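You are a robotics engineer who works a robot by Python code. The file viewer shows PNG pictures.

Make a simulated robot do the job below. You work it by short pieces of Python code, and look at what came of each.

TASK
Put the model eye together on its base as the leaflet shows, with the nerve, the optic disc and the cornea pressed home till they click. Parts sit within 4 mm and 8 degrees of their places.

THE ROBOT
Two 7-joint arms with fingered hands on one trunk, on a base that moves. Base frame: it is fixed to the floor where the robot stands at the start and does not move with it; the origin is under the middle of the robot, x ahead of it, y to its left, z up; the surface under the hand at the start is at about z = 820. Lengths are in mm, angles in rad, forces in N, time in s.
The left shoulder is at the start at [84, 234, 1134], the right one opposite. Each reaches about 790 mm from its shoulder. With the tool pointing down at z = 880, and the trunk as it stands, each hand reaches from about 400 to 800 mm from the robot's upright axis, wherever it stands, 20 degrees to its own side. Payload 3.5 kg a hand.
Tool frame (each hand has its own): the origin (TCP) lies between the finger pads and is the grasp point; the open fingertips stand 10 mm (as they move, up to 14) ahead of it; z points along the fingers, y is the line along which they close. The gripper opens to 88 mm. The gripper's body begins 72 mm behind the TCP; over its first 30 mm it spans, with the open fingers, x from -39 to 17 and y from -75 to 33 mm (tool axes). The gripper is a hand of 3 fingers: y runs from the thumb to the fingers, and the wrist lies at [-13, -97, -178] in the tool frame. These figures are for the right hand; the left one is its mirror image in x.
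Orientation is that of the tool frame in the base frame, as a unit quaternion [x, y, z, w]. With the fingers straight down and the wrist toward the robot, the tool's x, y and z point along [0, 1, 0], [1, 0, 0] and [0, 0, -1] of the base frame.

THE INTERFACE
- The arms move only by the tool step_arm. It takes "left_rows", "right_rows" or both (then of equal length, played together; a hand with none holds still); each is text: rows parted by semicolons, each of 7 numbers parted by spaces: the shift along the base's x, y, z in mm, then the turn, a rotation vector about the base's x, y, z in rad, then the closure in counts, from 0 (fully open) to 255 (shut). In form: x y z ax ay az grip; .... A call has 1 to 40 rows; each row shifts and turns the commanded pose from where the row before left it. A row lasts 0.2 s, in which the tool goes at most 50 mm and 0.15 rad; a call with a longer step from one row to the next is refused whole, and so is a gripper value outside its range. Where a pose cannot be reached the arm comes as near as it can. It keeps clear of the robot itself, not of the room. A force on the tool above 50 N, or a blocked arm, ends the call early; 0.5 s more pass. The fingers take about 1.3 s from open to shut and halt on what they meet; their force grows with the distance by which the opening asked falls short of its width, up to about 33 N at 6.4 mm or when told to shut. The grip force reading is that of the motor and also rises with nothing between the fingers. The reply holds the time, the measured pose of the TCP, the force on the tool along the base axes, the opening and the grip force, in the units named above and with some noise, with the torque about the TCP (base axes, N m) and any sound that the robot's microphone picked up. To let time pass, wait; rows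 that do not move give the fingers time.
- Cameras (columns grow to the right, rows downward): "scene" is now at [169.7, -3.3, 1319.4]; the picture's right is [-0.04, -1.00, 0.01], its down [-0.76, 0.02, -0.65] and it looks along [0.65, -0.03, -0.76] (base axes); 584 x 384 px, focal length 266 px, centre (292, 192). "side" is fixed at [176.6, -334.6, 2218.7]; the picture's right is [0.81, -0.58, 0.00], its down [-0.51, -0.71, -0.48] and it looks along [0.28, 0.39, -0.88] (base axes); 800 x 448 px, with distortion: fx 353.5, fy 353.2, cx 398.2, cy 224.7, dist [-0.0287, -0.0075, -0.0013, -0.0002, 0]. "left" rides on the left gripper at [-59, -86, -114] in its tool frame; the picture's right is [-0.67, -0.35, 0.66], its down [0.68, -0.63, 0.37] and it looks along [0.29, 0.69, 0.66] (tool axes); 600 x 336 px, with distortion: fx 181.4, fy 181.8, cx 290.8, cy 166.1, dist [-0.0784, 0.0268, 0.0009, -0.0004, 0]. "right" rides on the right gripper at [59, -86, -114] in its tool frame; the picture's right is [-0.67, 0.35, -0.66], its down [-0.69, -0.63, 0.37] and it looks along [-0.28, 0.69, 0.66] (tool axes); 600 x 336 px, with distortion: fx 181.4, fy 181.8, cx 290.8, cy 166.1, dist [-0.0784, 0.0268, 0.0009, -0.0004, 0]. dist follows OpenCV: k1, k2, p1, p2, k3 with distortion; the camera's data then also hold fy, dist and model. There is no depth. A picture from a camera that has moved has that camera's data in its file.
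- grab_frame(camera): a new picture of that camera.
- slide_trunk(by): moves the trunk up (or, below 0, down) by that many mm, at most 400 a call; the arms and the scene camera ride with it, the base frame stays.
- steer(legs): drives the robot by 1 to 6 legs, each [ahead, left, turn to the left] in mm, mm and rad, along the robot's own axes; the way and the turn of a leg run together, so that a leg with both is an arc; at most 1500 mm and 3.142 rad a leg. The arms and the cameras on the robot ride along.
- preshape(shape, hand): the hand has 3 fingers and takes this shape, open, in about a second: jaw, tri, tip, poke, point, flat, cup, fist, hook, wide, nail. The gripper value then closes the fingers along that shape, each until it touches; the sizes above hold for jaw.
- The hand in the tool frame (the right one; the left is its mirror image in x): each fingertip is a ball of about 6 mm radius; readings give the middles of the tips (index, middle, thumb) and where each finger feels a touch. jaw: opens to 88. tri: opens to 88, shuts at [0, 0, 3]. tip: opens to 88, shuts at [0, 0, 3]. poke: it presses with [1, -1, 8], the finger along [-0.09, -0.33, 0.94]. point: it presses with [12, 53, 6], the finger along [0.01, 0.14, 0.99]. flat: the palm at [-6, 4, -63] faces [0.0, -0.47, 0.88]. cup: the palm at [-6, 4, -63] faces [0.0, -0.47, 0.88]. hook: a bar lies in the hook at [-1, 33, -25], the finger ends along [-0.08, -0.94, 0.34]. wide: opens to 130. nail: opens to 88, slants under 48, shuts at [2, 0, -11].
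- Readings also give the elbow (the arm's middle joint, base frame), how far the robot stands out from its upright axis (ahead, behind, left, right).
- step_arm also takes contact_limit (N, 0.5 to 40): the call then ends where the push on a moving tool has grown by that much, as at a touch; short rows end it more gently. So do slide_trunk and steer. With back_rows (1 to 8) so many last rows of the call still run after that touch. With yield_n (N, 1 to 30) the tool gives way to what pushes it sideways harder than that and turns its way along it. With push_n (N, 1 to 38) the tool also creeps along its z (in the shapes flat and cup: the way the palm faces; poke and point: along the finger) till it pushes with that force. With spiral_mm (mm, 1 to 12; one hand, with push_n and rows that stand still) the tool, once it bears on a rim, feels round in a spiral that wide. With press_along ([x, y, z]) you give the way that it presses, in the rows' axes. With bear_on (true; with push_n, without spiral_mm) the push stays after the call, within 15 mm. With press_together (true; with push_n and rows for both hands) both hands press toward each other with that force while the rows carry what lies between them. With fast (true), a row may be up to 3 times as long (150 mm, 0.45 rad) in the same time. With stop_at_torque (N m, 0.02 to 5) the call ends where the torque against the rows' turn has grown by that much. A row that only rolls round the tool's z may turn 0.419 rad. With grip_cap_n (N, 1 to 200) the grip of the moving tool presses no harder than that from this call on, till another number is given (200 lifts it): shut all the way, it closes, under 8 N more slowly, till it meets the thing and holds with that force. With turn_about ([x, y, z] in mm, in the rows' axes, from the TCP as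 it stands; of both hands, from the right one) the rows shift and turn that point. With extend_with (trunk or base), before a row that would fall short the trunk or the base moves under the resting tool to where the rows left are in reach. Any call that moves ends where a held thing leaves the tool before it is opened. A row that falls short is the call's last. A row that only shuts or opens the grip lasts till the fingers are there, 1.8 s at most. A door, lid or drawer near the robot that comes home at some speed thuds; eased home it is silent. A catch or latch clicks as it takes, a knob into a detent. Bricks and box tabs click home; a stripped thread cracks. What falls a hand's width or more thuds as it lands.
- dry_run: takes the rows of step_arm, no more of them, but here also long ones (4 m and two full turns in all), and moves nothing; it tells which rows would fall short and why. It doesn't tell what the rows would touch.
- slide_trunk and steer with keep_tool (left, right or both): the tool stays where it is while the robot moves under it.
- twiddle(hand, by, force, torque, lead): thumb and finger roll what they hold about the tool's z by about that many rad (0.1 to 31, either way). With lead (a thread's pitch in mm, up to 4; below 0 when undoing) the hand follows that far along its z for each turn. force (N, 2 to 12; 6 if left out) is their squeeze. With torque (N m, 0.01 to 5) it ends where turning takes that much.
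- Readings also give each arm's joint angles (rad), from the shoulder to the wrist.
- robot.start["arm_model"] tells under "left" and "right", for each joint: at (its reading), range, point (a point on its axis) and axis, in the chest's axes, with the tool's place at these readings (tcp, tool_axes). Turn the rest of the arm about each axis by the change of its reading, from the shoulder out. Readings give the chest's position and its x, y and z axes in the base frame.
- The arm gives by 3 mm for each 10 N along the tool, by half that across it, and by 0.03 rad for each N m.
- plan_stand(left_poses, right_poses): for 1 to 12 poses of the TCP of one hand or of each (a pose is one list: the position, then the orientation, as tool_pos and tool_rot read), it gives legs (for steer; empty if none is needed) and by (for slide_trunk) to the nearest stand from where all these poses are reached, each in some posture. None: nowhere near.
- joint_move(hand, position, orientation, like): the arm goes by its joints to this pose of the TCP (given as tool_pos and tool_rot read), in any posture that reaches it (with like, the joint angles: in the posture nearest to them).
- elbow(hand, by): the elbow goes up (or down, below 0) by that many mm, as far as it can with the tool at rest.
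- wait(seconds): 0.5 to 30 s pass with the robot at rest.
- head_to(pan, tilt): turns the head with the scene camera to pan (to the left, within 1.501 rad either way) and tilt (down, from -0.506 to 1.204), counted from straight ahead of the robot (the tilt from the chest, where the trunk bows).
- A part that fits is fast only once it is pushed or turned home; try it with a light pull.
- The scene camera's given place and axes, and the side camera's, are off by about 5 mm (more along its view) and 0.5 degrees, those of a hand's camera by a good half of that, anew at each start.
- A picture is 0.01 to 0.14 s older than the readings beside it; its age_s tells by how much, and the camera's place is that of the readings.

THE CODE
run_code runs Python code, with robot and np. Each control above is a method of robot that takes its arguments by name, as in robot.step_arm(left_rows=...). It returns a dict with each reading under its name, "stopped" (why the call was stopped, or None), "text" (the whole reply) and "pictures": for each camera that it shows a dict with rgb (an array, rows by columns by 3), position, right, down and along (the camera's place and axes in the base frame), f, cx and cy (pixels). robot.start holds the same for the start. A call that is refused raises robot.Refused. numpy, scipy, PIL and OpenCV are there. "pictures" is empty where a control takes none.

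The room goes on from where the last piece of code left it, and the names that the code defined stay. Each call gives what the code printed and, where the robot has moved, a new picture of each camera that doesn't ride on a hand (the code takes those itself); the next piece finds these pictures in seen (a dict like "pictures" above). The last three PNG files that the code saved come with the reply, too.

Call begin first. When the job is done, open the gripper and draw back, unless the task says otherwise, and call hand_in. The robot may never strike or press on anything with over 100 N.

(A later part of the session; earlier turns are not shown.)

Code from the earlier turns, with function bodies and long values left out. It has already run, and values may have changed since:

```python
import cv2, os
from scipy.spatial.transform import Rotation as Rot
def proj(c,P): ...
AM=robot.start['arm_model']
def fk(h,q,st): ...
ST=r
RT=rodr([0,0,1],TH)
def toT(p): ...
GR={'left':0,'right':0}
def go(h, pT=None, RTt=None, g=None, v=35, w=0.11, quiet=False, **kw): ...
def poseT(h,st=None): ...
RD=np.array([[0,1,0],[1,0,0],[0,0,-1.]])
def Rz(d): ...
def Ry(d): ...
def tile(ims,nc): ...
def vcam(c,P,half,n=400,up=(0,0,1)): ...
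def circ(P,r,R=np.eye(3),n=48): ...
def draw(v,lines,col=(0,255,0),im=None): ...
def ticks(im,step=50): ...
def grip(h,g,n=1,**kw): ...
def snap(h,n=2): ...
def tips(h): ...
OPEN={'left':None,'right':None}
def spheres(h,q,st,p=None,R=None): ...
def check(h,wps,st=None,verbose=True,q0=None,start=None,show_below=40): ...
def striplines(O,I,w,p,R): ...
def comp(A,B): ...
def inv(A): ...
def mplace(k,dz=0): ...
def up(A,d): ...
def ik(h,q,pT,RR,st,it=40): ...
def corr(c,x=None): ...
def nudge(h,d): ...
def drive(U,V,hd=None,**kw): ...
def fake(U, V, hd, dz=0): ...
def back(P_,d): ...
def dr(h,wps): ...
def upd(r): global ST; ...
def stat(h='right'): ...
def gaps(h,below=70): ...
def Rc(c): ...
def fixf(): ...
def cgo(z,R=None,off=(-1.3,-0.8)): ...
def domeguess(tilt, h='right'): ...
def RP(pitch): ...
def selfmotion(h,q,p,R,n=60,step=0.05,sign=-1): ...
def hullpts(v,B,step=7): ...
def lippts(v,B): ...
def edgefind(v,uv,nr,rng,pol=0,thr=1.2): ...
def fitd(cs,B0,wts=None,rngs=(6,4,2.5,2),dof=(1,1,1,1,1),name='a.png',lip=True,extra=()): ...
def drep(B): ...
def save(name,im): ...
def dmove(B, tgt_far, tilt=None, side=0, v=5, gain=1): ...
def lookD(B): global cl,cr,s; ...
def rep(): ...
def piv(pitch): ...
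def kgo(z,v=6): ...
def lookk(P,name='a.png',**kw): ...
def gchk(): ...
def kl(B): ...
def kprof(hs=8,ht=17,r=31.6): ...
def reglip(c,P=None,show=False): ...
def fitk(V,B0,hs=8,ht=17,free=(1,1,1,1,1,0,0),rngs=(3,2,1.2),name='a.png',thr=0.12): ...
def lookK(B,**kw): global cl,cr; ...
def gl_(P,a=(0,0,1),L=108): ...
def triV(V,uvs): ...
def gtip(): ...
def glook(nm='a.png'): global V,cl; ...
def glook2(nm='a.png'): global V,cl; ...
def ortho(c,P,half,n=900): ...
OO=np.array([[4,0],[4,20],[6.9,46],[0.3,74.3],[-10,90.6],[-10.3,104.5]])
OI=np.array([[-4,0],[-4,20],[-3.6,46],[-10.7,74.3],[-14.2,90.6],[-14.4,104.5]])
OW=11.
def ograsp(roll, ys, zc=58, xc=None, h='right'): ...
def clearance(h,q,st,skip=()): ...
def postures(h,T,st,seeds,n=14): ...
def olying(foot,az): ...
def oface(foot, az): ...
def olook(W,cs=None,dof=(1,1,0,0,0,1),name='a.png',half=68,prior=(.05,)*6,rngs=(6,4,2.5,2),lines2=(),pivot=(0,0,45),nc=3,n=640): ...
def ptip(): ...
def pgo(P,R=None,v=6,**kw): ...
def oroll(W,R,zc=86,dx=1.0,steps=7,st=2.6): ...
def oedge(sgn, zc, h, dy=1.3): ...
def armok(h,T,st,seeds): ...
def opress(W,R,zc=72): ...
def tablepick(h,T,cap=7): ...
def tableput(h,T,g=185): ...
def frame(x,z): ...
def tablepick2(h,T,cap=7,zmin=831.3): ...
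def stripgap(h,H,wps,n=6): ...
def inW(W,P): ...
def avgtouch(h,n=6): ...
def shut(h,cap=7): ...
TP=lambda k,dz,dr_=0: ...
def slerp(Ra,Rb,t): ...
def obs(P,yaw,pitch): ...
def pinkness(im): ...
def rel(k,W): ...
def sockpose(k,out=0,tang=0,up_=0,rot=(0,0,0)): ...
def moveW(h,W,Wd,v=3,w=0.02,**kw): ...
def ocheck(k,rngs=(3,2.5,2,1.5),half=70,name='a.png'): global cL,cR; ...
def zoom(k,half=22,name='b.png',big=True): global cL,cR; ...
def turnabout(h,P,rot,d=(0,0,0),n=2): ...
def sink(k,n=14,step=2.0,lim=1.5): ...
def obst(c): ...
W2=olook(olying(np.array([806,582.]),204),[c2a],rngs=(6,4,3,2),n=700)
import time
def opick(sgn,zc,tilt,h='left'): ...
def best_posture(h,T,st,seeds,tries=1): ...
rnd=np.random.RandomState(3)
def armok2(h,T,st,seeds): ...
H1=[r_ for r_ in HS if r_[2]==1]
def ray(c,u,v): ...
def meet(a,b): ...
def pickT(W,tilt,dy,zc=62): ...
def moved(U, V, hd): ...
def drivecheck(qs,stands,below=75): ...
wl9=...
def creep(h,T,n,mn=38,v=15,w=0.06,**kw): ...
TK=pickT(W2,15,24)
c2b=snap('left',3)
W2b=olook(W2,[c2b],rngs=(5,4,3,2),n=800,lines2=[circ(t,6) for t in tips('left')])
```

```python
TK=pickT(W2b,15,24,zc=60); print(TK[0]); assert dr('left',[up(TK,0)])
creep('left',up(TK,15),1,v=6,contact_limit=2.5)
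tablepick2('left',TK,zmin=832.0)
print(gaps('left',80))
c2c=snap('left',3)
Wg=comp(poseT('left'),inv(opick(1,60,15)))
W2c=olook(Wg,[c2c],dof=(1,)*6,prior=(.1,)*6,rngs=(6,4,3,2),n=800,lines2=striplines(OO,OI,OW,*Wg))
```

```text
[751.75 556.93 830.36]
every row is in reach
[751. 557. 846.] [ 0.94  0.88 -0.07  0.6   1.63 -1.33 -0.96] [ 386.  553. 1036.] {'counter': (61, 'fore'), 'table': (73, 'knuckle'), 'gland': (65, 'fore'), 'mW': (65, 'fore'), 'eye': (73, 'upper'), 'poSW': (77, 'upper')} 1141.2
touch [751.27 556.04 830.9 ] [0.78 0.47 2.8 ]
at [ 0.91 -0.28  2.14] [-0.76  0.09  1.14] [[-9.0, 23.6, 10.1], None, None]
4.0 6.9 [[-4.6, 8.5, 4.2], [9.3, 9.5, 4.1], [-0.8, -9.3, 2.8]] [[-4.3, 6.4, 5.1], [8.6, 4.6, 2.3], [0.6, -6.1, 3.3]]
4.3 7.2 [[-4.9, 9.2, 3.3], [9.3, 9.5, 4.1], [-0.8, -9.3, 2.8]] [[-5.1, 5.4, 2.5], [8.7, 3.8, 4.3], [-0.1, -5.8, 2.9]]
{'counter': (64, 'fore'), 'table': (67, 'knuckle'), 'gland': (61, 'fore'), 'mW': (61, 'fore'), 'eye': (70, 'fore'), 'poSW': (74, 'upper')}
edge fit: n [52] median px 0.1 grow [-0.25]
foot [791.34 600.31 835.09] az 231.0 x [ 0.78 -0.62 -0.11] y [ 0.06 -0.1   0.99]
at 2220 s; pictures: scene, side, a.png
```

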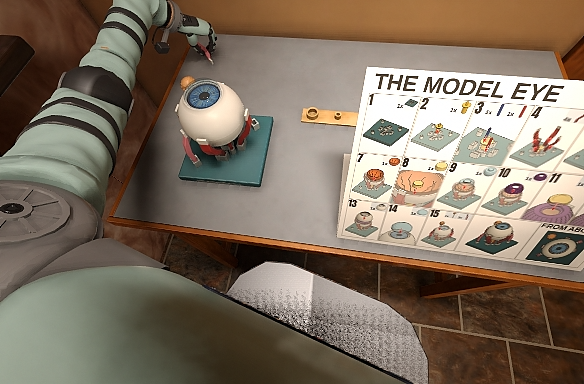

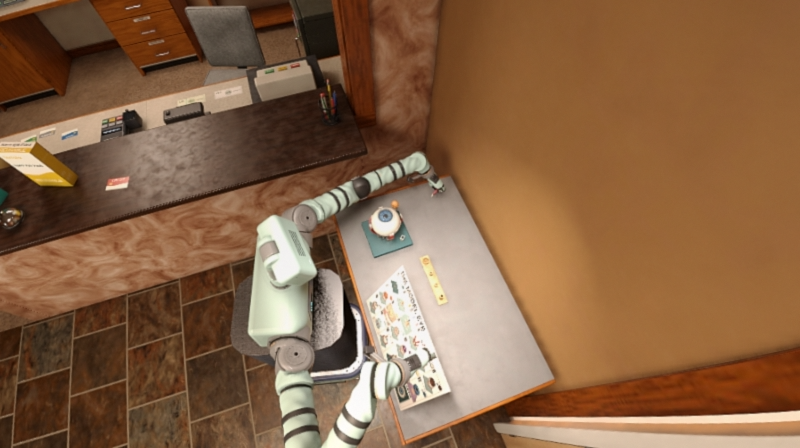

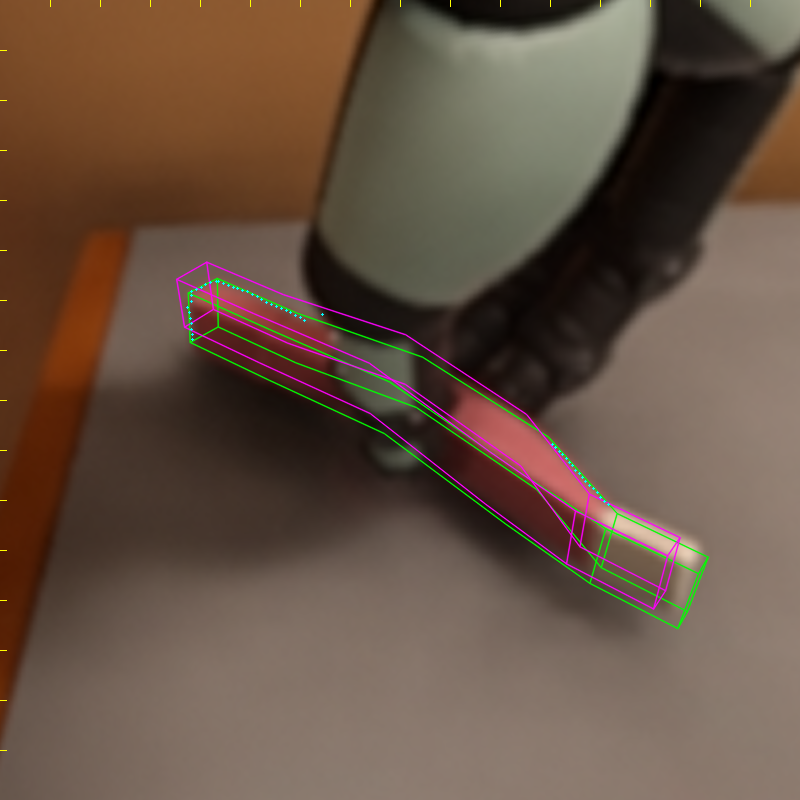

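```python
H2=comp(inv(poseT('left')),W2c)
avgtouch('left',3)
creep('left',(TK[0]+[3,-2,38],TK[1]),1,v=8); avgtouch('left',2)
creep('left',(TK[0]+[15,-15,130],TK[1]),2,v=12)
creep('left',(np.array([765,460,1055.]),wl9[0][1]),2,v=14)
creep('left',(np.array([755,375,1105.]),Rz(-39)@Ry(-15)@RD@Ry(8)),2,v=14); avgtouch('left',2)
print(ST['stands out'])
SS=[(-15,200,-14),(-30,165,-14),(-30,165,-7),(-40,115,-7),(-40,115,0),(-40,62,0)]
drivecheck({h:ST[h+'_joint angles'] for h in ('left','right')},SS,below=80)
```

```text
3 tips [[-4.9, 9.2, 3.3], [9.3, 9.5, 4.1], [-0.8, -9.3, 2.8]] touch-tip [[-0.2, -4.2, -0.3], [-0.2, -5.9, -0.2], [0.9, 3.2, 0.5]] 4.3 7.4
[756. 555. 867.] [ 0.97  0.9  -0.07  0.63  1.62 -1.37 -0.89] [ 389.  552. 1046.] {'counter': (63, 'fore'), 'gland': (73, 'fore'), 'mW': (73, 'fore'), 'eye': (77, 'upper')} 1141.2
2 tips [[-4.9, 9.2, 3.3], [10.2, 9.5, 4.0], [-0.8, -9.3, 2.8]] touch-tip [[0.2, -3.7, -0.4], [-1.4, -5.3, -0.5], [0.7, 3.9, -0.2]] 4.4 7.4
[762. 547. 914.] [ 1.02  0.94 -0.08  0.68  1.64 -1.47 -0.78] [ 392.  554. 1065.] {'counter': (65, 'fore')} 1141.2
[766. 542. 960.] [ 1.1   0.96 -0.1   0.69  1.64 -1.55 -0.69] [ 401.  555. 1087.] {'counter': (69, 'fore')} 1141.2
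[ 764.  501. 1007.] [ 1.09  0.97 -0.06  0.86  1.7  -1.58 -0.48] [ 397.  561. 1088.] {'counter': (70, 'upper')} 1141.2
[ 765.  460. 1057.] [ 1.14  0.96 -0.06  0.94  1.73 -1.59 -0.3 ] [ 405.  552. 1098.] {'counter': (77, 'upper')} 1141.2
[ 761.  418. 1081.] [ 1.13  0.97 -0.15  1.14  1.65 -1.51 -0.04] [ 404.  551. 1093.] {'counter': (76, 'upper')} 1141.3
[ 755.  375. 1103.] [ 1.18  0.96 -0.22  1.26  1.53 -1.51  0.23] [ 408.  542. 1099.] {} 1141.3
2 tips [[-6.2, 7.6, 3.8], [9.5, 8.1, 3.7], [-1.2, -10.7, 2.8]] touch-tip [[-0.0, -2.8, 0.2], [-0.5, -4.4, 0.5], [0.8, 4.3, 0.4]] 2.8 6.9
[716.0, 265.0, 502.0, 584.0]
(-15, 200, -14) {'left': {}, 'right': {}} [ 383.  539. 1100.] [ 724.  371. 1108.]
(-30, 165, -14) {'left': {}, 'right': {}} [ 368.  504. 1100.] [ 709.  336. 1108.]
(-30, 165, -7) {'left': {'counter': (79, 'upper')}, 'right': {}} [ 323.  550. 1100.] [ 683.  425. 1108.]
(-40, 115, -7) {'left': {}, 'right': {}} [ 313.  500. 1100.] [ 673.  375. 1108.]
(-40, 115, 0) {'left': {}, 'right': {}} [ 264.  541. 1100.] [ 636.  460. 1108.]
(-40, 62, 0) {'left': {}, 'right': {}} [ 264.  488. 1100.] [ 636.  407. 1108.]
at 2234 s; pictures: scene, side
```

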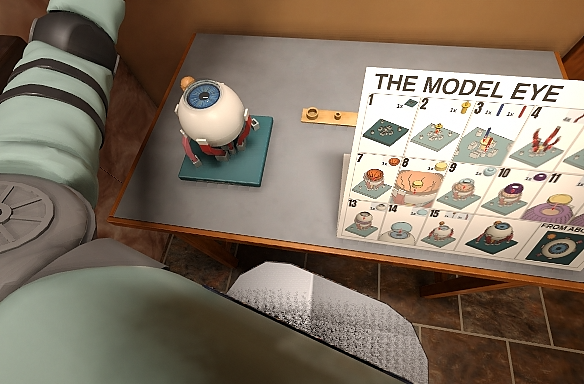

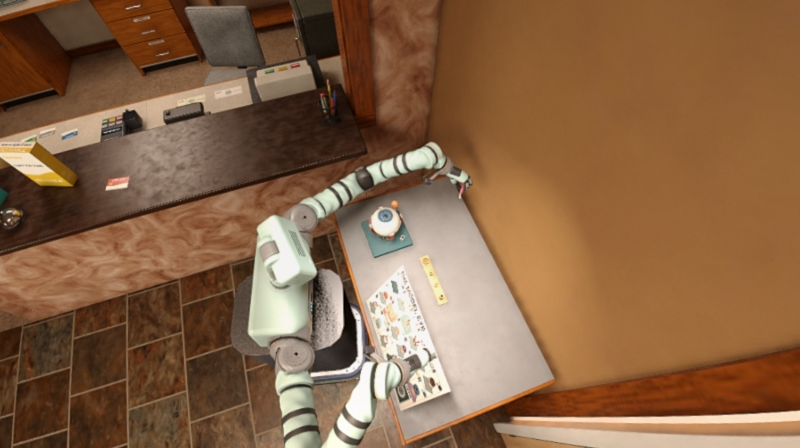

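```python
avgtouch('left',3)
c2d=snap('left',3); Wg=comp(poseT('left'),H2)
Va=vcam(corr(c2c),W2c[0]+W2c[1]@[-3,0,52],68,700); Vb=vcam(corr(c2d),Wg[0]+Wg[1]@[-3,0,52],68,700)
save('a.png',tile([draw(Va,striplines(OO,OI,OW,*W2c),im=Va['rgb'].copy()),draw(Vb,striplines(OO,OI,OW,*Wg),im=Vb['rgb'].copy())],2))
```

```text
3 tips [[-6.4, 8.0, 3.9], [9.5, 8.1, 3.7], [-1.4, -10.7, 3.0]] touch-tip [[0.4, -2.6, 0.2], [-0.4, -4.7, -0.2], [1.3, 4.9, 0.2]] 3.9 7.5
at 2235 s; pictures: scene, side, a.png
```

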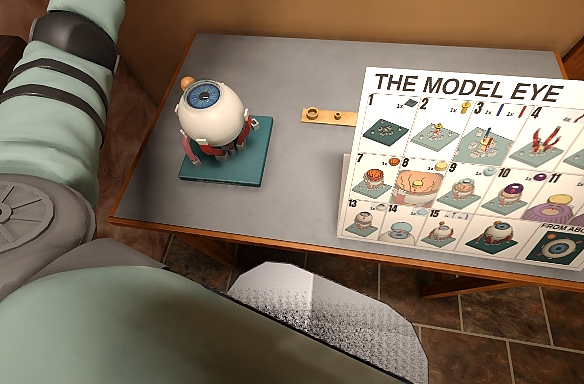

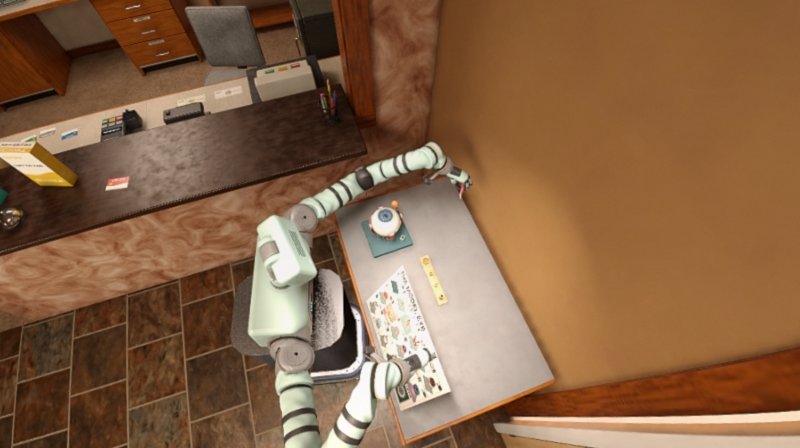

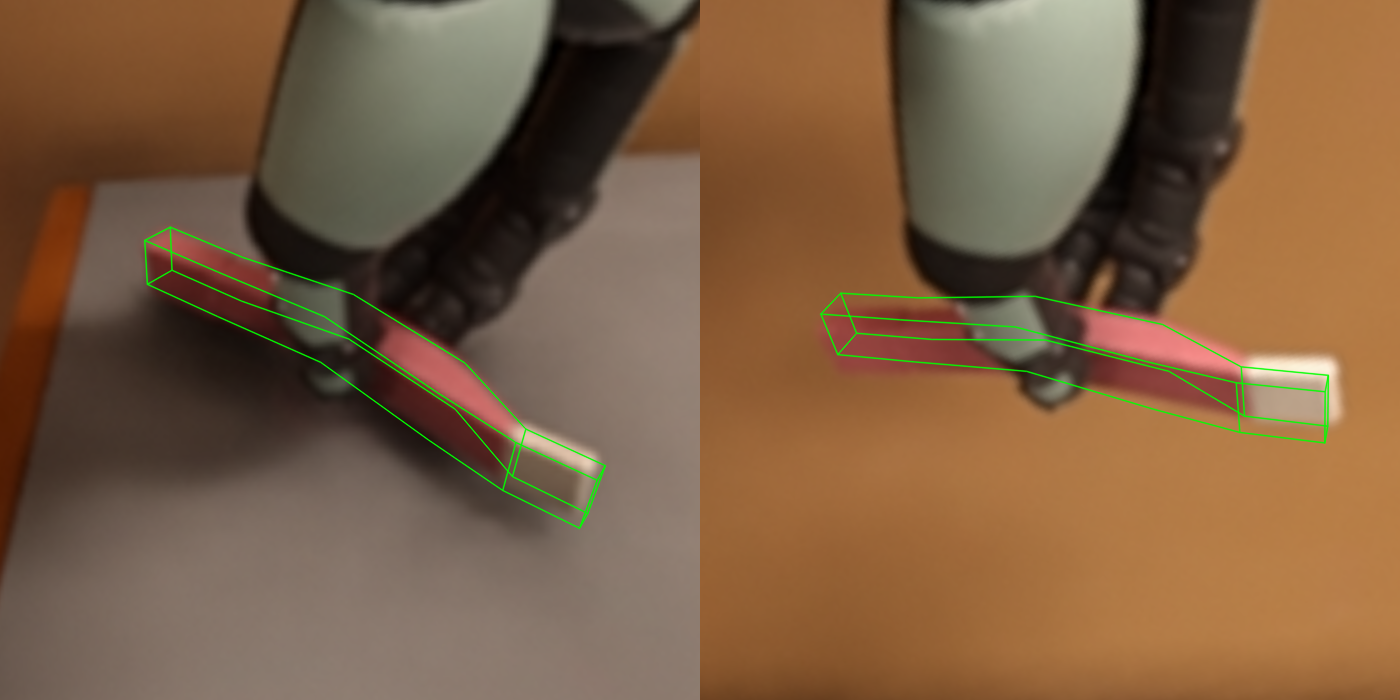

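```python
upd(robot.wait(seconds=4)); c2e=snap('left',3)
def handview(c,P=(0,0,3),half=68,n=700):
    T=c['tool']; v=vcam(corr(c),T[0]+T[1]@np.array(P,float),half,n); return v['rgb']
A=np.asarray(c2d['rgb'],np.float32); B=np.asarray(c2e['rgb'],np.float32); C_=np.asarray(c2c['rgb'],np.float32)
uv=proj(corr(c2d),c2d['tool'][0]).ravel(); x0,y0=int(uv[0])-70,int(uv[1])-70
crop=lambda im:cv2.resize(np.clip(im[max(y0,0):y0+140,x0:x0+140],0,255).astype(np.uint8),None,fx=4.5,fy=4.5,interpolation=cv2.INTER_LINEAR)
save('a.png',tile([ticks(crop(C_)),ticks(crop(A)),ticks(crop(B)),crop(128+3*(B-A))],2)); print(ST['left_fingertips'],ST['left_opening'])
```

```text
[[-6.6, 8.4, 3.8], [9.5, 8.1, 3.7], [-1.1, -10.8, 2.9]] 2.0
at 2239 s; pictures: scene, side, a.png
```

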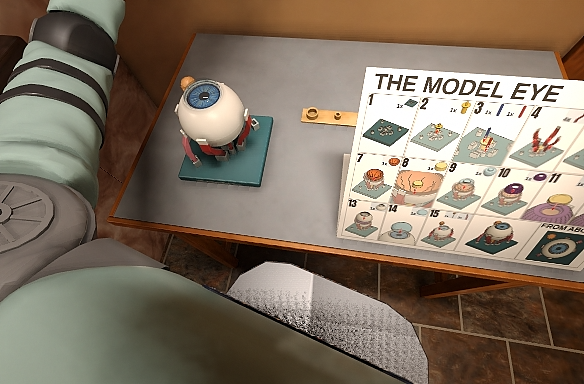

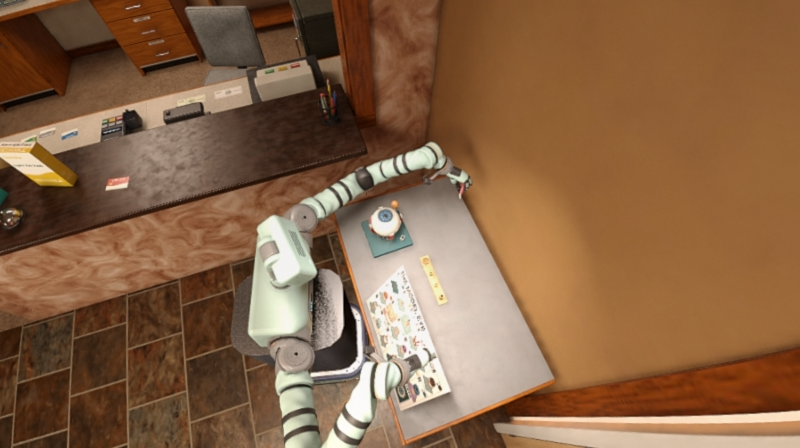

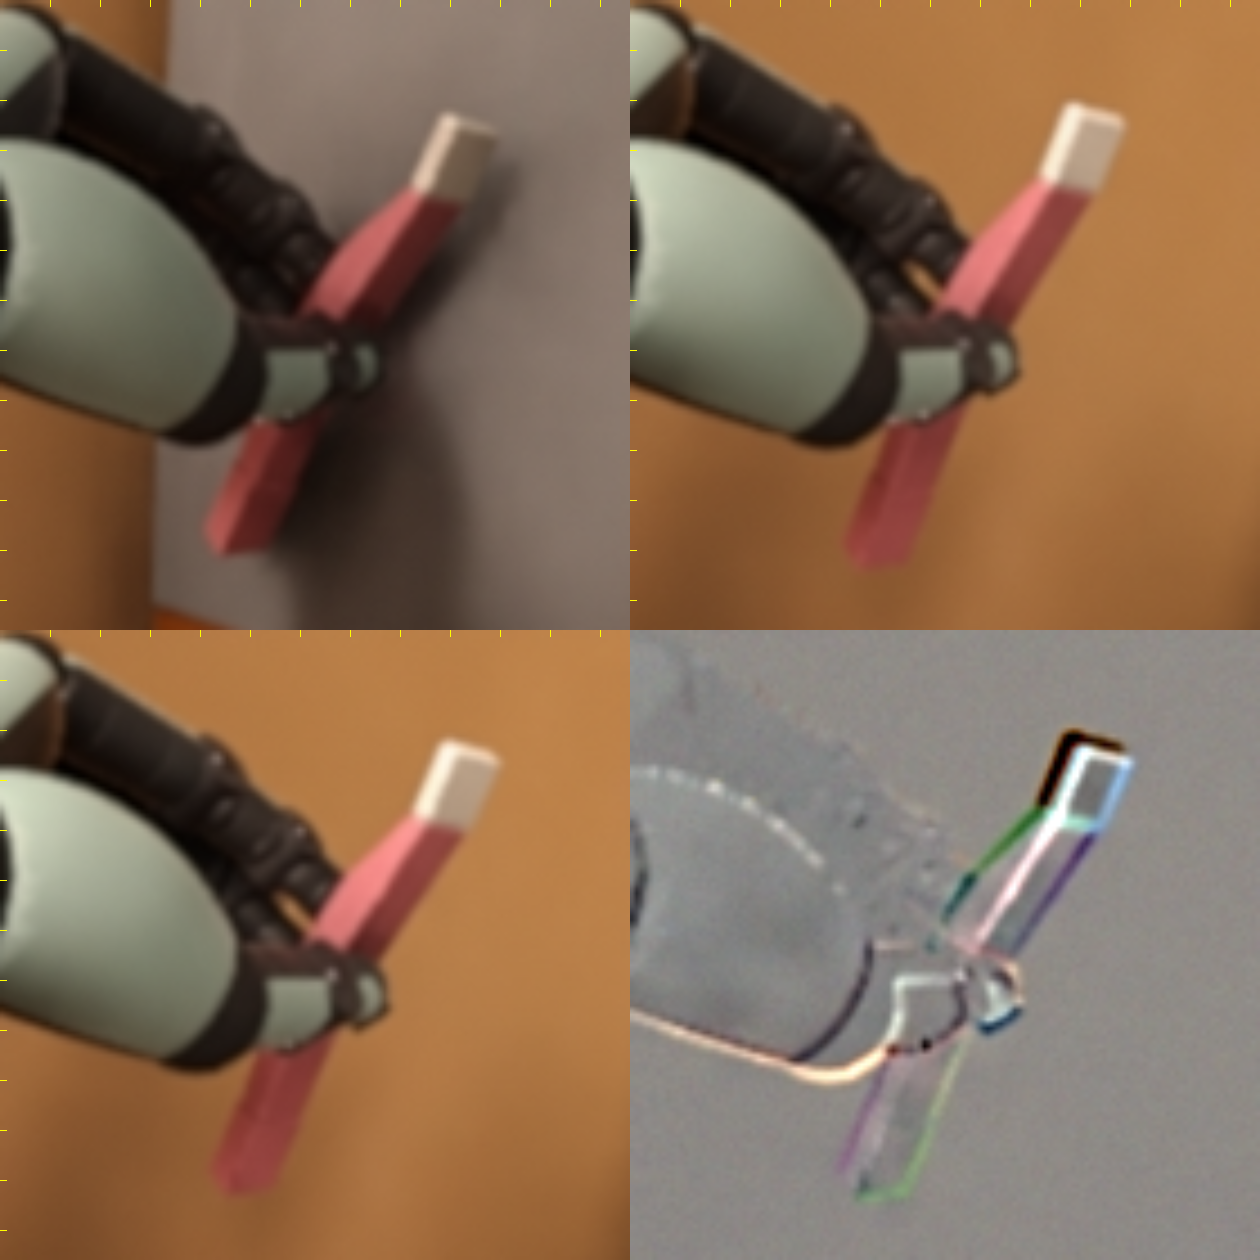

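```python
for s_ in [(-30,165,-7),(-40,115,0),(-40,62,0)]:
    drive(*s_); print(gaps('left',85),gaps('right',85),toT(ST['left_elbow']),ST['left_opening']); assert not ST['stopped'] and not gaps('left',45)
q=np.array(ST['left_joint angles']); Es=[e for s_ in (-1,1) for q_,e in selfmotion('left',q,*poseT('left'),n=40,step=0.1,sign=s_)]
print('max elbow V',max(e[1] for e in Es)); assert max(e[1] for e in Es)<560
upd(robot.slide_trunk(by=90)); print(ST['stopped'],ST['chest position'],poseT('left')[0],poseT('right')[0],ST['left_joint angles'],toT(ST['left_elbow']),ST['stands out'],ST.get('left_touch'))
Wst=olying(np.array([292,333.]),310); TS=comp(Wst,opick(1,60,15)); print(TS); p,R=poseT('left')
wl10=[(np.array([560,300,1130.]),slerp(R,TS[1],.3)),(np.array([420,270,1040.]),slerp(R,TS[1],.7)),up(TS,70),up(TS,10)]
o=check('left',wl10,show_below=75); dr('left',wl10); stripgap('left',H2,wl10)
```

```text
robot [-30.23 162.58  -6.86]  ['left_touch: [[-6.6, 5.0, 3.7], [9.5, 4.0, 4.1], [0.5, -6.0, 3.1]]', 'stops so far: 1']
{'counter': (79, 'upper')} {} [ 322.75  551.05 1098.5 ] 2.0
robot [-38.2  116.35  -0.04]  ['left_touch: [[-6.0, 4.8, 3.9], [8.9, 4.6, 3.6], [0.0, -5.8, 2.3]]', 'stops so far: 1']
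{} {} [ 265.91  541.93 1100.4 ] 2.4
robot [-42.31  59.47   0.07]  ['left_touch: [[-6.5, 4.7, 4.2], [8.7, 3.8, 4.0], [1.0, -6.2, 3.4]]', 'stops so far: 1']
{} {} [ 260.23  489.7  1099.9 ] 2.4
max elbow V 516.4940570779113
None [-31.6, 71.8, 1233.1] [ 637.97  405.84 1191.2 ] [ 392.54 -208.87 1295.6 ] [1.183, 0.897, -0.319, 1.093, 1.508, -1.41, 0.115] [ 250.71  472.09 1206.9 ] [718.0, 249.0, 487.0, 577.0] [[-5.5, 5.0, 4.4], [8.1, 4.6, 4.1], [-0.1, -6.0, 2.8]]
(array([330.14, 284.1 , 829.36]), array([[-0.43,  0.9 , -0.12],
       [ 0.87,  0.44,  0.23],
       [ 0.26,  0.  , -0.97]]))
[ 560.  300. 1130.] ik 0.000 {} elb [ 235.  478. 1170.] q [ 1.04  0.89 -0.52  1.7   1.27 -1.71  1.05]
[ 420.  270. 1040.] ik 0.000 {} elb [ 218.  488. 1144.] q [ 0.94  0.92 -0.79  2.18  1.5  -2.41  2.13]
[330. 284. 899.] ik 0.000 {'leaflet': (59, 'cam'), 'mE': (70, 'finger'), 'ftable': (68, 'finger')} elb [ 178.  488. 1081.] q [ 0.72  0.86 -1.09  2.22  1.43 -2.61  2.68]
[330. 284. 839.] ik 0.000 {'leaflet': (31, 'cam'), 'table': (64, 'knuckle'), 'sock': (55, 'finger'), 'ftable': (8, 'finger')} elb [ 165.  480. 1059.] q [ 0.66  0.81 -1.17  2.08  1.1  -2.34  2.5 ]
every row is in reach
strip gaps {'table': (4, [293.0, 330.0, 834.0])}
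at 2247 s; pictures: scene, side
```

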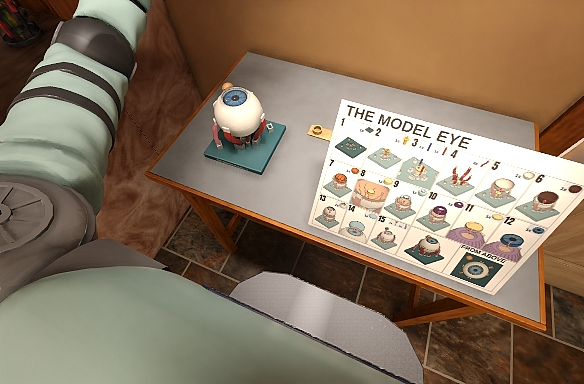

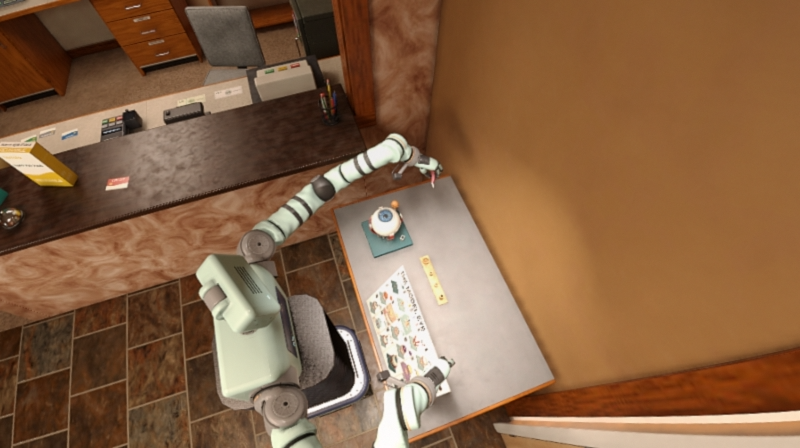

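```python
Wst=olying(np.array([293,345.]),300); TS=comp(Wst,opick(1,60,15)); p,R=poseT('left')
wl10=[(np.array([560,300,1130.]),slerp(R,TS[1],.3)),(np.array([410,280,1040.]),slerp(R,TS[1],.7)),up(TS,70),up(TS,16)]
o=check('left',wl10,show_below=60); assert dr('left',wl10); stripgap('left',H2,wl10)
for w_ in wl10: creep('left',w_,1,v=18,w=0.08,mn=30)
c2f=snap('left',3); Wg=comp(poseT('left'),H2)
W2d=olook(Wg,[c2f],dof=(1,)*6,prior=(.15,)*3+(.1,)*3,rngs=(6,4,3,2),n=800,lines2=striplines(OO,OI,OW,*Wg)); print(W2d[1][:,2])
```

```text
[ 560.  300. 1130.] ik 0.000 {} elb [ 233.  481. 1168.] q [ 1.03  0.9  -0.51  1.7   1.28 -1.67  0.97]
[ 410.  280. 1040.] ik 0.000 {} elb [ 198.  507. 1140.] q [ 0.87  0.98 -0.73  2.25  1.41 -2.26  1.91]
[322. 290. 899.] ik 0.000 {} elb [ 146.  503. 1068.] q [ 0.59  0.89 -0.99  2.3   1.16 -2.41  2.31]
[322. 290. 845.] ik 0.000 {'sock': (58, 'finger'), 'ftable': (14, 'finger')} elb [ 139.  499. 1057.] q [ 0.56  0.87 -1.11  2.17  0.92 -2.18  2.21]
every row is in reach
strip gaps {'table': (10, [294.0, 342.0, 840.0])}
[ 560.  300. 1133.] [ 1.04  0.9  -0.51  1.7   1.29 -1.68  0.97] [ 231.  481. 1171.] {} 1231.6
[ 408.  280. 1040.] [ 0.85  0.98 -0.72  2.26  1.4  -2.26  1.9 ] [ 197.  508. 1138.] {} 1231.3
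[322. 290. 901.] [ 0.57  0.89 -0.98  2.29  1.12 -2.38  2.27] [ 142.  505. 1064.] {'sock': (78, 'finger')} 1233.4
[323. 291. 844.] [ 0.54  0.85 -1.08  2.15  0.9  -2.18  2.19] [ 136.  496. 1048.] {'leaflet': (64, 'cam'), 'table': (72, 'knuckle'), 'sock': (60, 'finger')} 1233.4
edge fit: n [57] median px 0.14 grow [0.18]
foot [292.57 339.92 839.36] az 303.5 x [ 0.83  0.55 -0.09] y [0.1  0.01 0.99]
[ 0.55 -0.83 -0.05]
at 2256 s; pictures: scene, side, a.png
```

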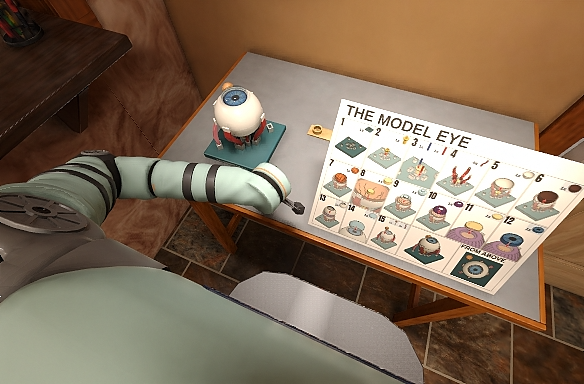

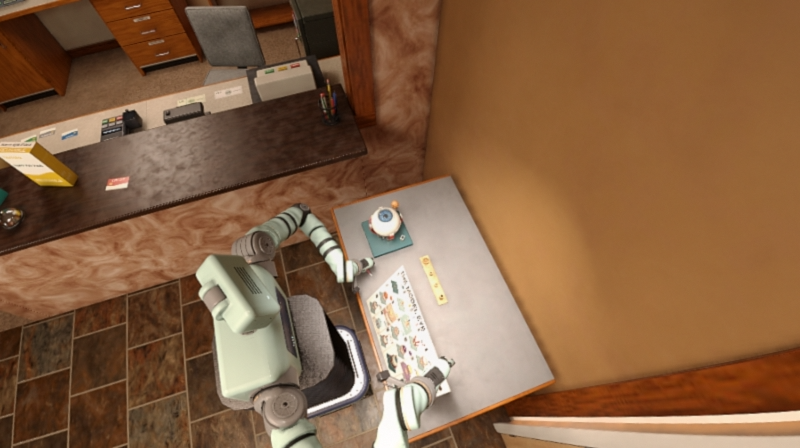

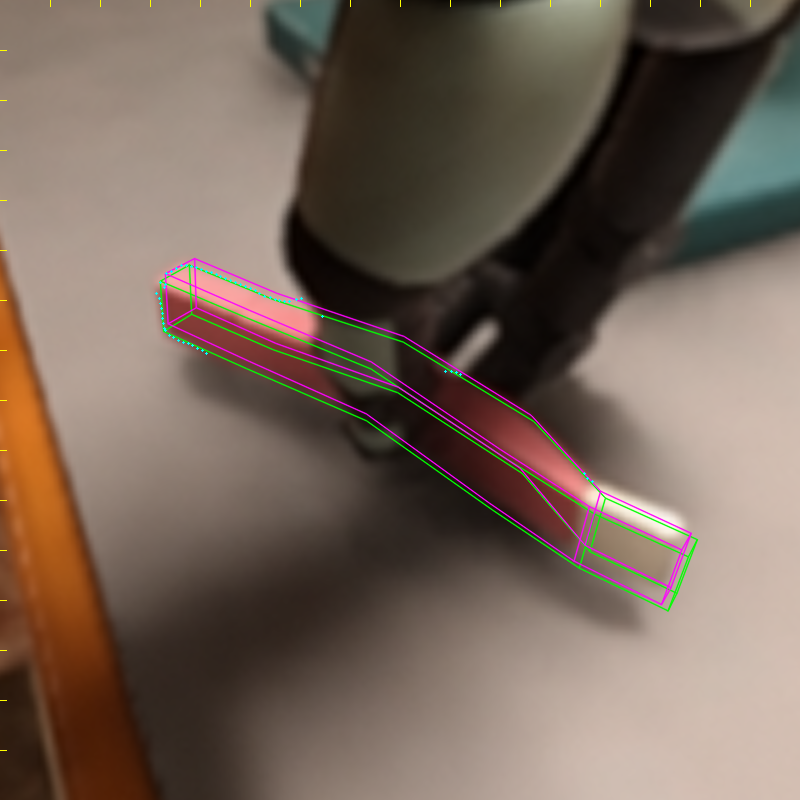

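```python
p,R=poseT('left'); go('left',[p[0],p[1],835.5],R,v=3,quiet=True,contact_limit=2.5)
for i in range(5):
    z=poseT('left')[0][2]; print(z,toT(ST['left_mean force']) if 'left_mean force' in ST else '')
    if z<832.3: break
    nudge('left',[0,0,-1.0]); F=toT(ST['left_mean force'])
    if F[2]>0.9: nudge('left',[0,0,0.7]); break
stat('left'); grip('left',185,4); p,R=poseT('left'); go('left',p+[0,0,50],R,v=8,quiet=True)
c2g=snap('left',3); W2s=olook(olying(W2d[0],303),[c2g],rngs=(5,4,3,2),n=800)
```

```text
835.9 
834.2 [-0.08 -0.04 -0.63]
835.0 [-0.21 -0.2   0.08]
832.6 [ 0.24 -0.1   0.27]
[-132.51 -127.25  832.6 ] F [-0.66 -0.44  3.02] [[-6.6, 6.2, 5.4], [9.0, 3.8, 4.0], [0.4, -5.2, 2.7]] 2.5
edge fit: n [151] median px 0.25 grow [-0.33]
foot [292.5  343.75 825.5 ] az 300.8 x [0.86 0.51 0.  ] y [0. 0. 1.]
at 2265 s; pictures: scene, side, a.png
```

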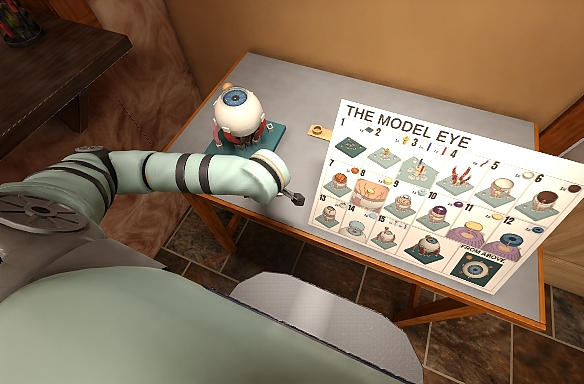

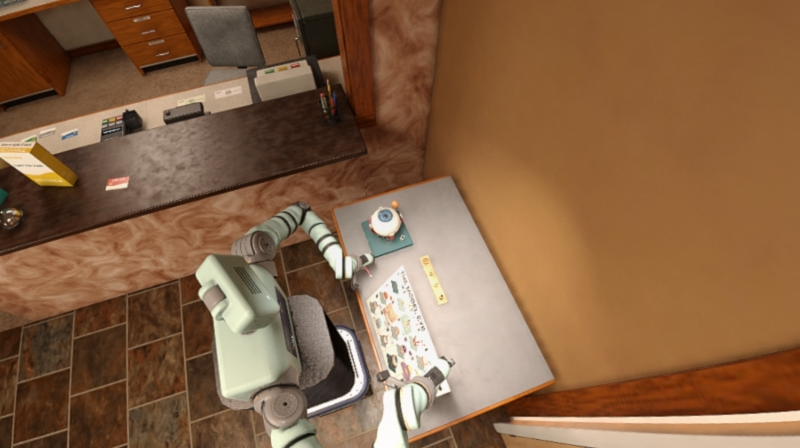

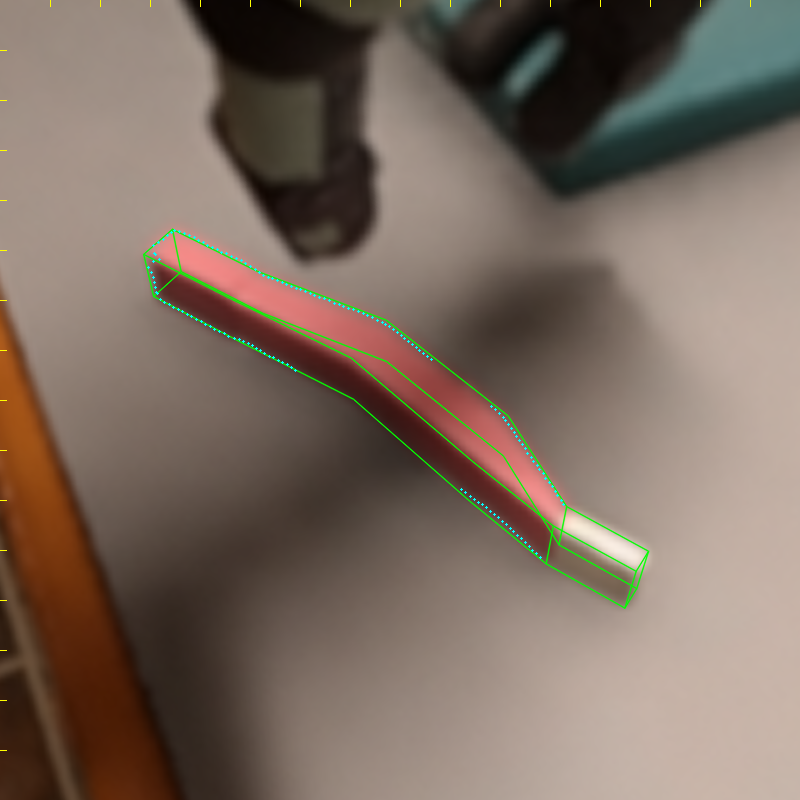

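```python
OPEN['left']=22; sN=[[1.2,0.6,-1.5,1.1,1.75,-2.45,2.3],[1.4,0.9,-1.5,1.3,1.7,-2.2,2.2],[0.9,0.2,-0.8,1.2,1.2,-2.5,2.0]]
for roll in (45,52,58):
    for (U,V,H_,dz) in [(-42,60,0,0),(-20,120,0,0),(15,60,0,0),(15,0,0,0),(15,120,0,0),(10,120,-10,0),(15,60,0,60)]:
        st=fake(U,V,H_,dz); T=comp(mplace('oNE',0),ograsp(roll,1,zc=60,h='left'))
        rg=np.array(AM['left']['range']); out=[]
        for q0 in sN:
            q,e=ik('left',q0,T[0],T[1],st,it=50)
            if e<0.004:
                b=clearance('left',q,st,skip=('table',)); b={k:v for k,v in b.items() if v[1]!='finger'}; out.append((min(v[0] for v in b.values()),round(np.minimum(q-rg[:,0],rg[:,1]-q).min(),2),q,{a:c for a,c in b.items() if c[0]<55}))
        out.sort(key=lambda x:-min(x[0],45)-30*min(x[1],.4)); print(roll,(U,V,H_,dz),out[:1])
```

```text
45 (-42, 60, 0, 0) [(44, np.float64(0.66), array([ 1.25,  0.4 , -1.4 ,  0.7 ,  1.46, -2.2 ,  1.93]), {'leaflet': (48, 'fore'), 'mE': (52, 'palm'), 'mN': (54, 'knuckle'), 'eye': (44, 'knuckle')})]
45 (-20, 120, 0, 0) [(44, np.float64(0.48), array([ 1.28,  0.34, -1.45,  0.8 ,  1.67, -2.39,  2.18]), {'leaflet': (50, 'wrist'), 'mE': (52, 'palm'), 'mN': (54, 'knuckle'), 'eye': (44, 'knuckle')})]
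45 (15, 60, 0, 0) [(44, np.float64(0.4), array([ 1.23,  0.62, -1.5 ,  1.18,  1.77, -2.46,  2.36]), {'leaflet': (50, 'wrist'), 'mE': (52, 'palm'), 'mN': (54, 'knuckle'), 'eye': (44, 'knuckle')})]
45 (15, 0, 0, 0) [(44, np.float64(0.52), array([ 1.18,  0.75, -1.46,  1.23,  1.62, -2.34,  2.2 ]), {'leaflet': (50, 'wrist'), 'mE': (52, 'palm'), 'mN': (54, 'knuckle'), 'eye': (44, 'knuckle')})]
45 (15, 120, 0, 0) [(44, np.float64(0.44), array([ 1.34,  0.46, -1.65,  1.09,  1.93, -2.43,  2.42]), {'leaflet': (50, 'wrist'), 'mE': (52, 'palm'), 'mN': (54, 'knuckle'), 'eye': (44, 'knuckle')})]
45 (10, 120, -10, 0) [(44, np.float64(0.42), array([ 1.31,  0.73, -1.7 ,  1.33,  2.03, -2.43,  2.59]), {'leaflet': (50, 'wrist'), 'mE': (52, 'palm'), 'mN': (54, 'knuckle'), 'eye': (44, 'knuckle')})]
45 (15, 60, 0, 60) [(44, np.float64(0.68), array([ 1.09,  0.42, -1.48,  0.84,  1.47, -2.18,  2.09]), {'leaflet': (50, 'wrist'), 'mE': (52, 'palm'), 'mN': (54, 'knuckle'), 'eye': (44, 'knuckle')})]
52 (-42, 60, 0, 0) [(27, np.float64(0.27), array([ 1.28,  0.2 , -1.47,  0.31,  1.38, -2.07,  1.69]), {'leaflet': (27, 'fore'), 'eye': (49, 'knuckle')})]
52 (-20, 120, 0, 0) [(45, np.float64(0.49), array([ 1.29,  0.2 , -1.48,  0.52,  1.6 , -2.35,  2.  ]), {'leaflet': (45, 'fore'), 'eye': (50, 'knuckle')})]
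52 (15, 60, 0, 0) [(49, np.float64(0.41), array([ 1.29,  0.53, -1.64,  1.04,  1.85, -2.45,  2.29]), {'leaflet': (52, 'wrist'), 'eye': (49, 'knuckle')})]
52 (15, 0, 0, 0) [(50, np.float64(0.44), array([ 1.19,  0.66, -1.49,  1.1 ,  1.66, -2.42,  2.17]), {'leaflet': (53, 'wrist'), 'eye': (50, 'knuckle')})]
52 (15, 120, 0, 0) [(50, np.float64(0.35), array([ 1.33,  0.37, -1.67,  0.92,  1.97, -2.51,  2.36]), {'leaflet': (53, 'wrist'), 'eye': (50, 'knuckle')})]
52 (10, 120, -10, 0) [(49, np.float64(0.34), array([ 1.32,  0.64, -1.74,  1.2 ,  2.13, -2.52,  2.55]), {'leaflet': (53, 'wrist'), 'eye': (49, 'knuckle')})]
52 (15, 60, 0, 60) [(44, np.float64(0.56), array([ 1.1 ,  0.28, -1.51,  0.59,  1.45, -2.17,  1.95]), {'leaflet': (44, 'fore'), 'eye': (49, 'knuckle')})]
58 (-42, 60, 0, 0) []
58 (-20, 120, 0, 0) []
58 (15, 60, 0, 0) [(52, np.float64(0.36), array([ 1.28,  0.45, -1.67,  0.9 ,  1.88, -2.5 ,  2.23]), {'leaflet': (52, 'fore'), 'eye': (54, 'knuckle')})]
58 (15, 0, 0, 0) [(48, np.float64(0.48), array([ 1.25,  0.59, -1.66,  0.98,  1.75, -2.39,  2.11]), {'leaflet': (48, 'fore'), 'eye': (53, 'knuckle')})]
58 (15, 120, 0, 0) [(53, np.float64(0.31), array([ 1.32,  0.27, -1.7 ,  0.75,  1.98, -2.56,  2.27]), {'leaflet': (53, 'fore'), 'eye': (54, 'knuckle')})]
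58 (10, 120, -10, 0) [(54, np.float64(0.28), array([ 1.32,  0.57, -1.79,  1.07,  2.2 , -2.59,  2.51]), {'eye': (54, 'knuckle')})]
58 (15, 60, 0, 60) []
at 2265 s; pictures: none, as the robot has not moved
```

```python
stH=fake(15,60,0); t0=time.time(); OPEN['left']=25; OPEN['right']=10
GRV=oedge(1,16,'right'); GT2=ograsp(52,1,zc=60,h='left')
def evalH(W,qr,ql):
    a=armok2('right',comp(W,GRV),stH,[qr]); 
    if a is None: return None
    b=armok2('left',comp(W,GT2),stH,[ql])
    if b is None: return None
    SA=spheres('right',a[1],stH); SB=spheres('left',b[1],stH)
    A_=np.array([s_[0] for s_ in SA]); B_=np.array([s_[0] for s_ in SB]); D=np.linalg.norm(A_[:,None]-B_[None],axis=2)-np.array([s_[1] for s_ in SA])[:,None]-np.array([s_[1] for s_ in SB])[None]
    fa=np.array([s_[2]=='finger' for s_ in SA]); fb=np.array([s_[2]=='finger' for s_ in SB]); hg=(D-25*~(fa[:,None]&fb[None])).min()
    cl=min(min(v[0] for v in clearance('right',a[1],stH).values()),min(v[0] for v in clearance('left',b[1],stH).values()))
    return (min(a[0],.65)+min(b[0],.65)+min(cl,70)/70+min(hg,16)/20-(W[0][2]-1100)/1500-max(0,a[1][0]-1.8)*.5,W,a,b,round(hg),cl)
BEST=[]
for r_ in [H1[0],H1[1],H1[2],H1[5],H1[11]]:
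    cur=evalH((r_[1][0]+[55,-66,0],r_[1][1]),r_[4][1],r_[5][1])
    if cur is None: continue
    for i in range(220):
        s_=1 if i<140 else .4
        W=(cur[1][0]+rnd.randn(3)*20*s_,Rot.from_rotvec(rnd.randn(3)*.1*s_).as_matrix()@cur[1][1]); e_=evalH(W,cur[2][1],cur[3][1])
        if e_ and e_[0]>cur[0]: cur=e_
    BEST.append(cur); print(round(cur[0],2),cur[1][0].round(),'x',cur[1][1][:,0],'z',cur[1][1][:,2],'\n    R',cur[2],'L',cur[3],cur[4],cur[5])
print(time.time()-t0)
```

```text
3.08 [ 642.   97. 1133.] x [-0.77  0.31 -0.56] z [-0.3   0.61  0.74] 
    R (np.float64(0.6770886555256297), array([ 1.4 ,  0.34, -0.58,  0.85,  2.16, -1.66, -2.32])) L (np.float64(0.6604769301619517), array([ 0.79,  0.26,  0.06,  1.37,  2.17, -1.28, -1.99])) 17 77
2.92 [ 474.  152. 1169.] x [-0.77  0.42 -0.47] z [-0.14  0.62  0.78] 
    R (np.float64(0.6560695068509994), array([ 1.71,  0.77, -1.32,  1.77,  2.21, -0.78, -1.83])) L (np.float64(0.5154274214347401), array([ 0.49,  0.56,  0.08,  2.  ,  2.34, -1.23, -1.56])) 16 74
3.03 [ 538.   52. 1200.] x [-0.58  0.38 -0.72] z [-0.43  0.61  0.67] 
    R (np.float64(0.6571942810758231), array([ 1.63,  1.03, -1.27,  1.82,  2.21, -0.78, -2.27])) L (np.float64(0.6584946762791395), array([ 0.67,  0.35, -0.1 ,  1.85,  2.12, -1.09, -1.98])) 16 74
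2.63 [ 476.  205. 1218.] x [-0.15  0.7  -0.7 ] z [-0.79  0.34  0.51] 
    R (np.float64(0.5079504929109087), array([ 1.63,  0.67, -1.5 ,  2.01, -0.2 , -0.61, -0.45])) L (np.float64(0.3965201938793066), array([ 0.51,  0.67,  0.24,  2.09,  2.47, -1.61, -2.18])) 16 72
2.63 [ 290.   23. 1041.] x [-0.5   0.59  0.63] z [ 0.08 -0.69  0.72] 
    R (np.float64(0.1983137974074154), array([ 1.23,  0.64, -2.37,  2.17, -1.05, -2.21,  1.88])) L (np.float64(0.5917797405852585), array([ 1.39,  0.31, -0.97,  1.92,  2.26, -1.92, -0.32])) 16 70
17.78028655052185
at 2265 s; pictures: none, as the robot has not moved
```

```python
OPEN['left']=None; OPEN['right']=None
cH=evalH((BEST[1][1][0]+[10,25,15],BEST[1][1][1]),BEST[1][2][1],BEST[1][3][1]); print(cH[2:],)
WH2=cH[1]; TRh2=comp(WH2,GRV); TLh2=comp(WH2,GT2); qRh=cH[2][1]; qLh=cH[3][1]; print(TRh2,TLh2)
p,R=poseT('left'); R3=Rz(0)@Ry(-15)@RD
w_=[(p+[10,0,90],R),(np.array([400,300,1090.]),R3),(np.array([470,330,1170.]),Rz(-20)@Ry(-35)@RD)]
o=check('left',w_,show_below=70); assert dr('left',w_)
for x_ in w_: creep('left',x_,1,v=20,w=0.08,mn=35)
drivecheck({h:ST[h+'_joint angles'] for h in ('left','right')},[(15,60,0)])
```

```text
((np.float64(0.6166784721715319), array([ 1.75,  0.69, -1.31,  1.66,  2.25, -0.82, -1.83])), (np.float64(0.43149851487180824), array([ 0.52,  0.61,  0.12,  1.93,  2.43, -1.28, -1.55])), 17, 91)
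(array([ 479.54,  182.92, 1197.06]), array([[ 0.15, -0.77,  0.62],
       [-0.62,  0.41,  0.67],
       [-0.77, -0.48, -0.42]])) (array([ 474.8 ,  214.77, 1230.39]), array([[ 0.37, -0.62,  0.69],
       [ 0.22, -0.67, -0.71],
       [ 0.9 ,  0.42, -0.11]]))
[332. 291. 971.] ik 0.000 {'ftable': (68, 'finger')} elb [ 170.  499. 1090.] q [ 0.69  0.9  -0.84  2.37  1.64 -2.78  2.54]
[ 400.  300. 1090.] ik 0.000 {} elb [ 136.  524. 1090.] q [ 0.54  0.95 -0.24  2.4   1.24 -2.    1.55]
[ 470.  330. 1170.] ik 0.000 {} elb [ 118.  529. 1083.] q [ 0.46  0.93  0.07  2.16  1.23 -1.27  0.67]
every row is in reach
[334. 290. 971.] [ 0.77  0.96 -0.94  2.37  1.59 -2.65  2.53] [ 179.  506. 1115.] {} 1233.0
[ 400.  302. 1091.] [ 0.63  1.18 -0.41  2.42  1.22 -1.79  1.65] [ 131.  557. 1154.] {} 1232.4
[ 468.  327. 1171.] [ 0.47  1.24 -0.12  2.17  1.14 -0.97  0.84] [  95.  572. 1156.] {'counter': (75, 'upper')} 1231.8
(15, 60, 0) {'left': {}, 'right': {}} [ 154.  574. 1155.] [ 523.  327. 1172.]
at 2271 s; pictures: scene, side
```

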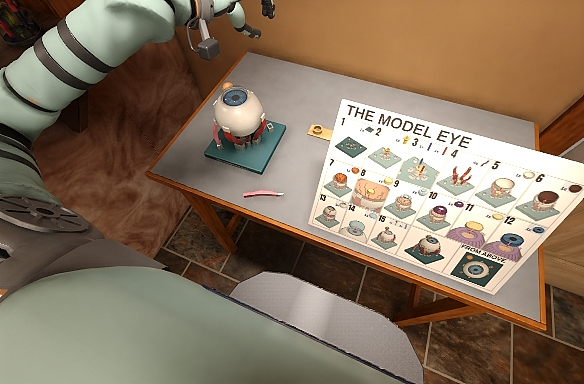

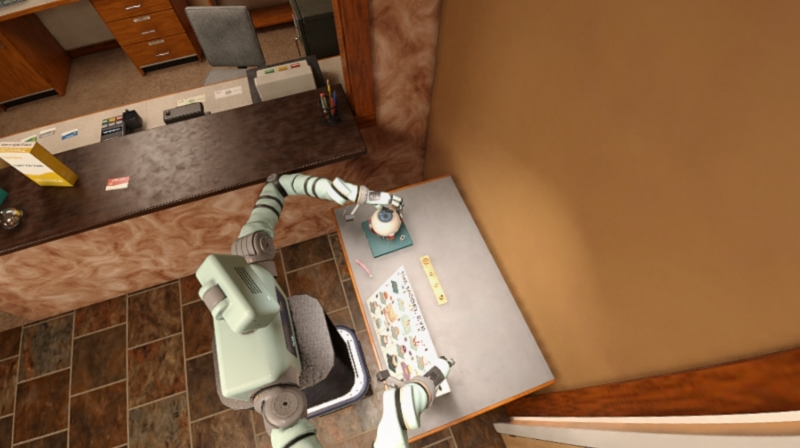

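```python
drive(15,60,None)
upd(robot.elbow(hand='left',by=-60)); print(ST['left_joint angles'],toT(ST['left_elbow']),gaps('left',90))
def jwps(h,q1,n,T1=None,q0=None):
    q0=np.array(ST[h+'_joint angles']) if q0 is None else q0; out=[]
    for t in np.linspace(0,1,n+1)[1:]:
        P,R_,_,_=fk(h,q0+(np.array(q1)-q0)*t,ST); out.append((toT(P),RT.T@R_))
    if T1 is not None: out[-1]=T1
    return out
PL2=(np.array([560,400,1250.]),TLh2[1]); qw,e=ik('left',qLh,*PL2,ST); print(qw,e,clearance('left',qw,ST)['counter'])
wl11=jwps('left',qw,5,PL2); o=check('left',wl11+[back(TLh2,60),TLh2],show_below=90); dr('left',wl11)
```

```text
robot [15.39 59.99 -0.27]  ['stops so far: 1']
[0.447, 1.019, 0.017, 2.169, 1.208, -1.18, 0.723] [ 167.93  546.86 1101.2 ] {'counter': (84, 'upper')}
[ 0.88  0.69  0.48  1.06  2.81 -2.18 -1.36] 0.0010157303601506555 (125, 'wrist')
[ 542.  368. 1168.] ik 0.000 {'counter': (76, 'upper')} elb [ 167.  562. 1142.] q [ 0.51  1.15 -0.01  1.97  1.54 -1.15  0.33]
[ 550.  390. 1173.] ik 0.000 {'counter': (79, 'upper')} elb [ 179.  560. 1150.] q [ 0.58  1.15 -0.    1.74  1.93 -1.24 -0.2 ]
[ 554.  397. 1188.] ik 0.000 {'counter': (85, 'upper')} elb [ 201.  543. 1137.] q [ 0.65  1.05  0.08  1.52  2.29 -1.47 -0.69]
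[ 558.  398. 1215.] ik 0.000 {} elb [ 230.  517. 1124.] q [ 0.73  0.92  0.19  1.31  2.6  -1.74 -1.11]
[ 560.  400. 1250.] ik 0.001 {} elb [ 271.  469. 1113.] q [ 0.86  0.71  0.46  1.09  2.82 -2.14 -1.38]
[ 433.  257. 1237.] ik 0.000 {} elb [204. 408. 997.] q [ 0.5   0.38  0.47  2.05  2.48 -1.73 -1.17]
[ 475.  215. 1230.] ik 0.000 {} elb [ 230.  371. 1001.] q [ 0.6   0.28  0.37  1.95  2.32 -1.71 -1.24]
every row is in reach
at 2274 s; pictures: scene, side
```

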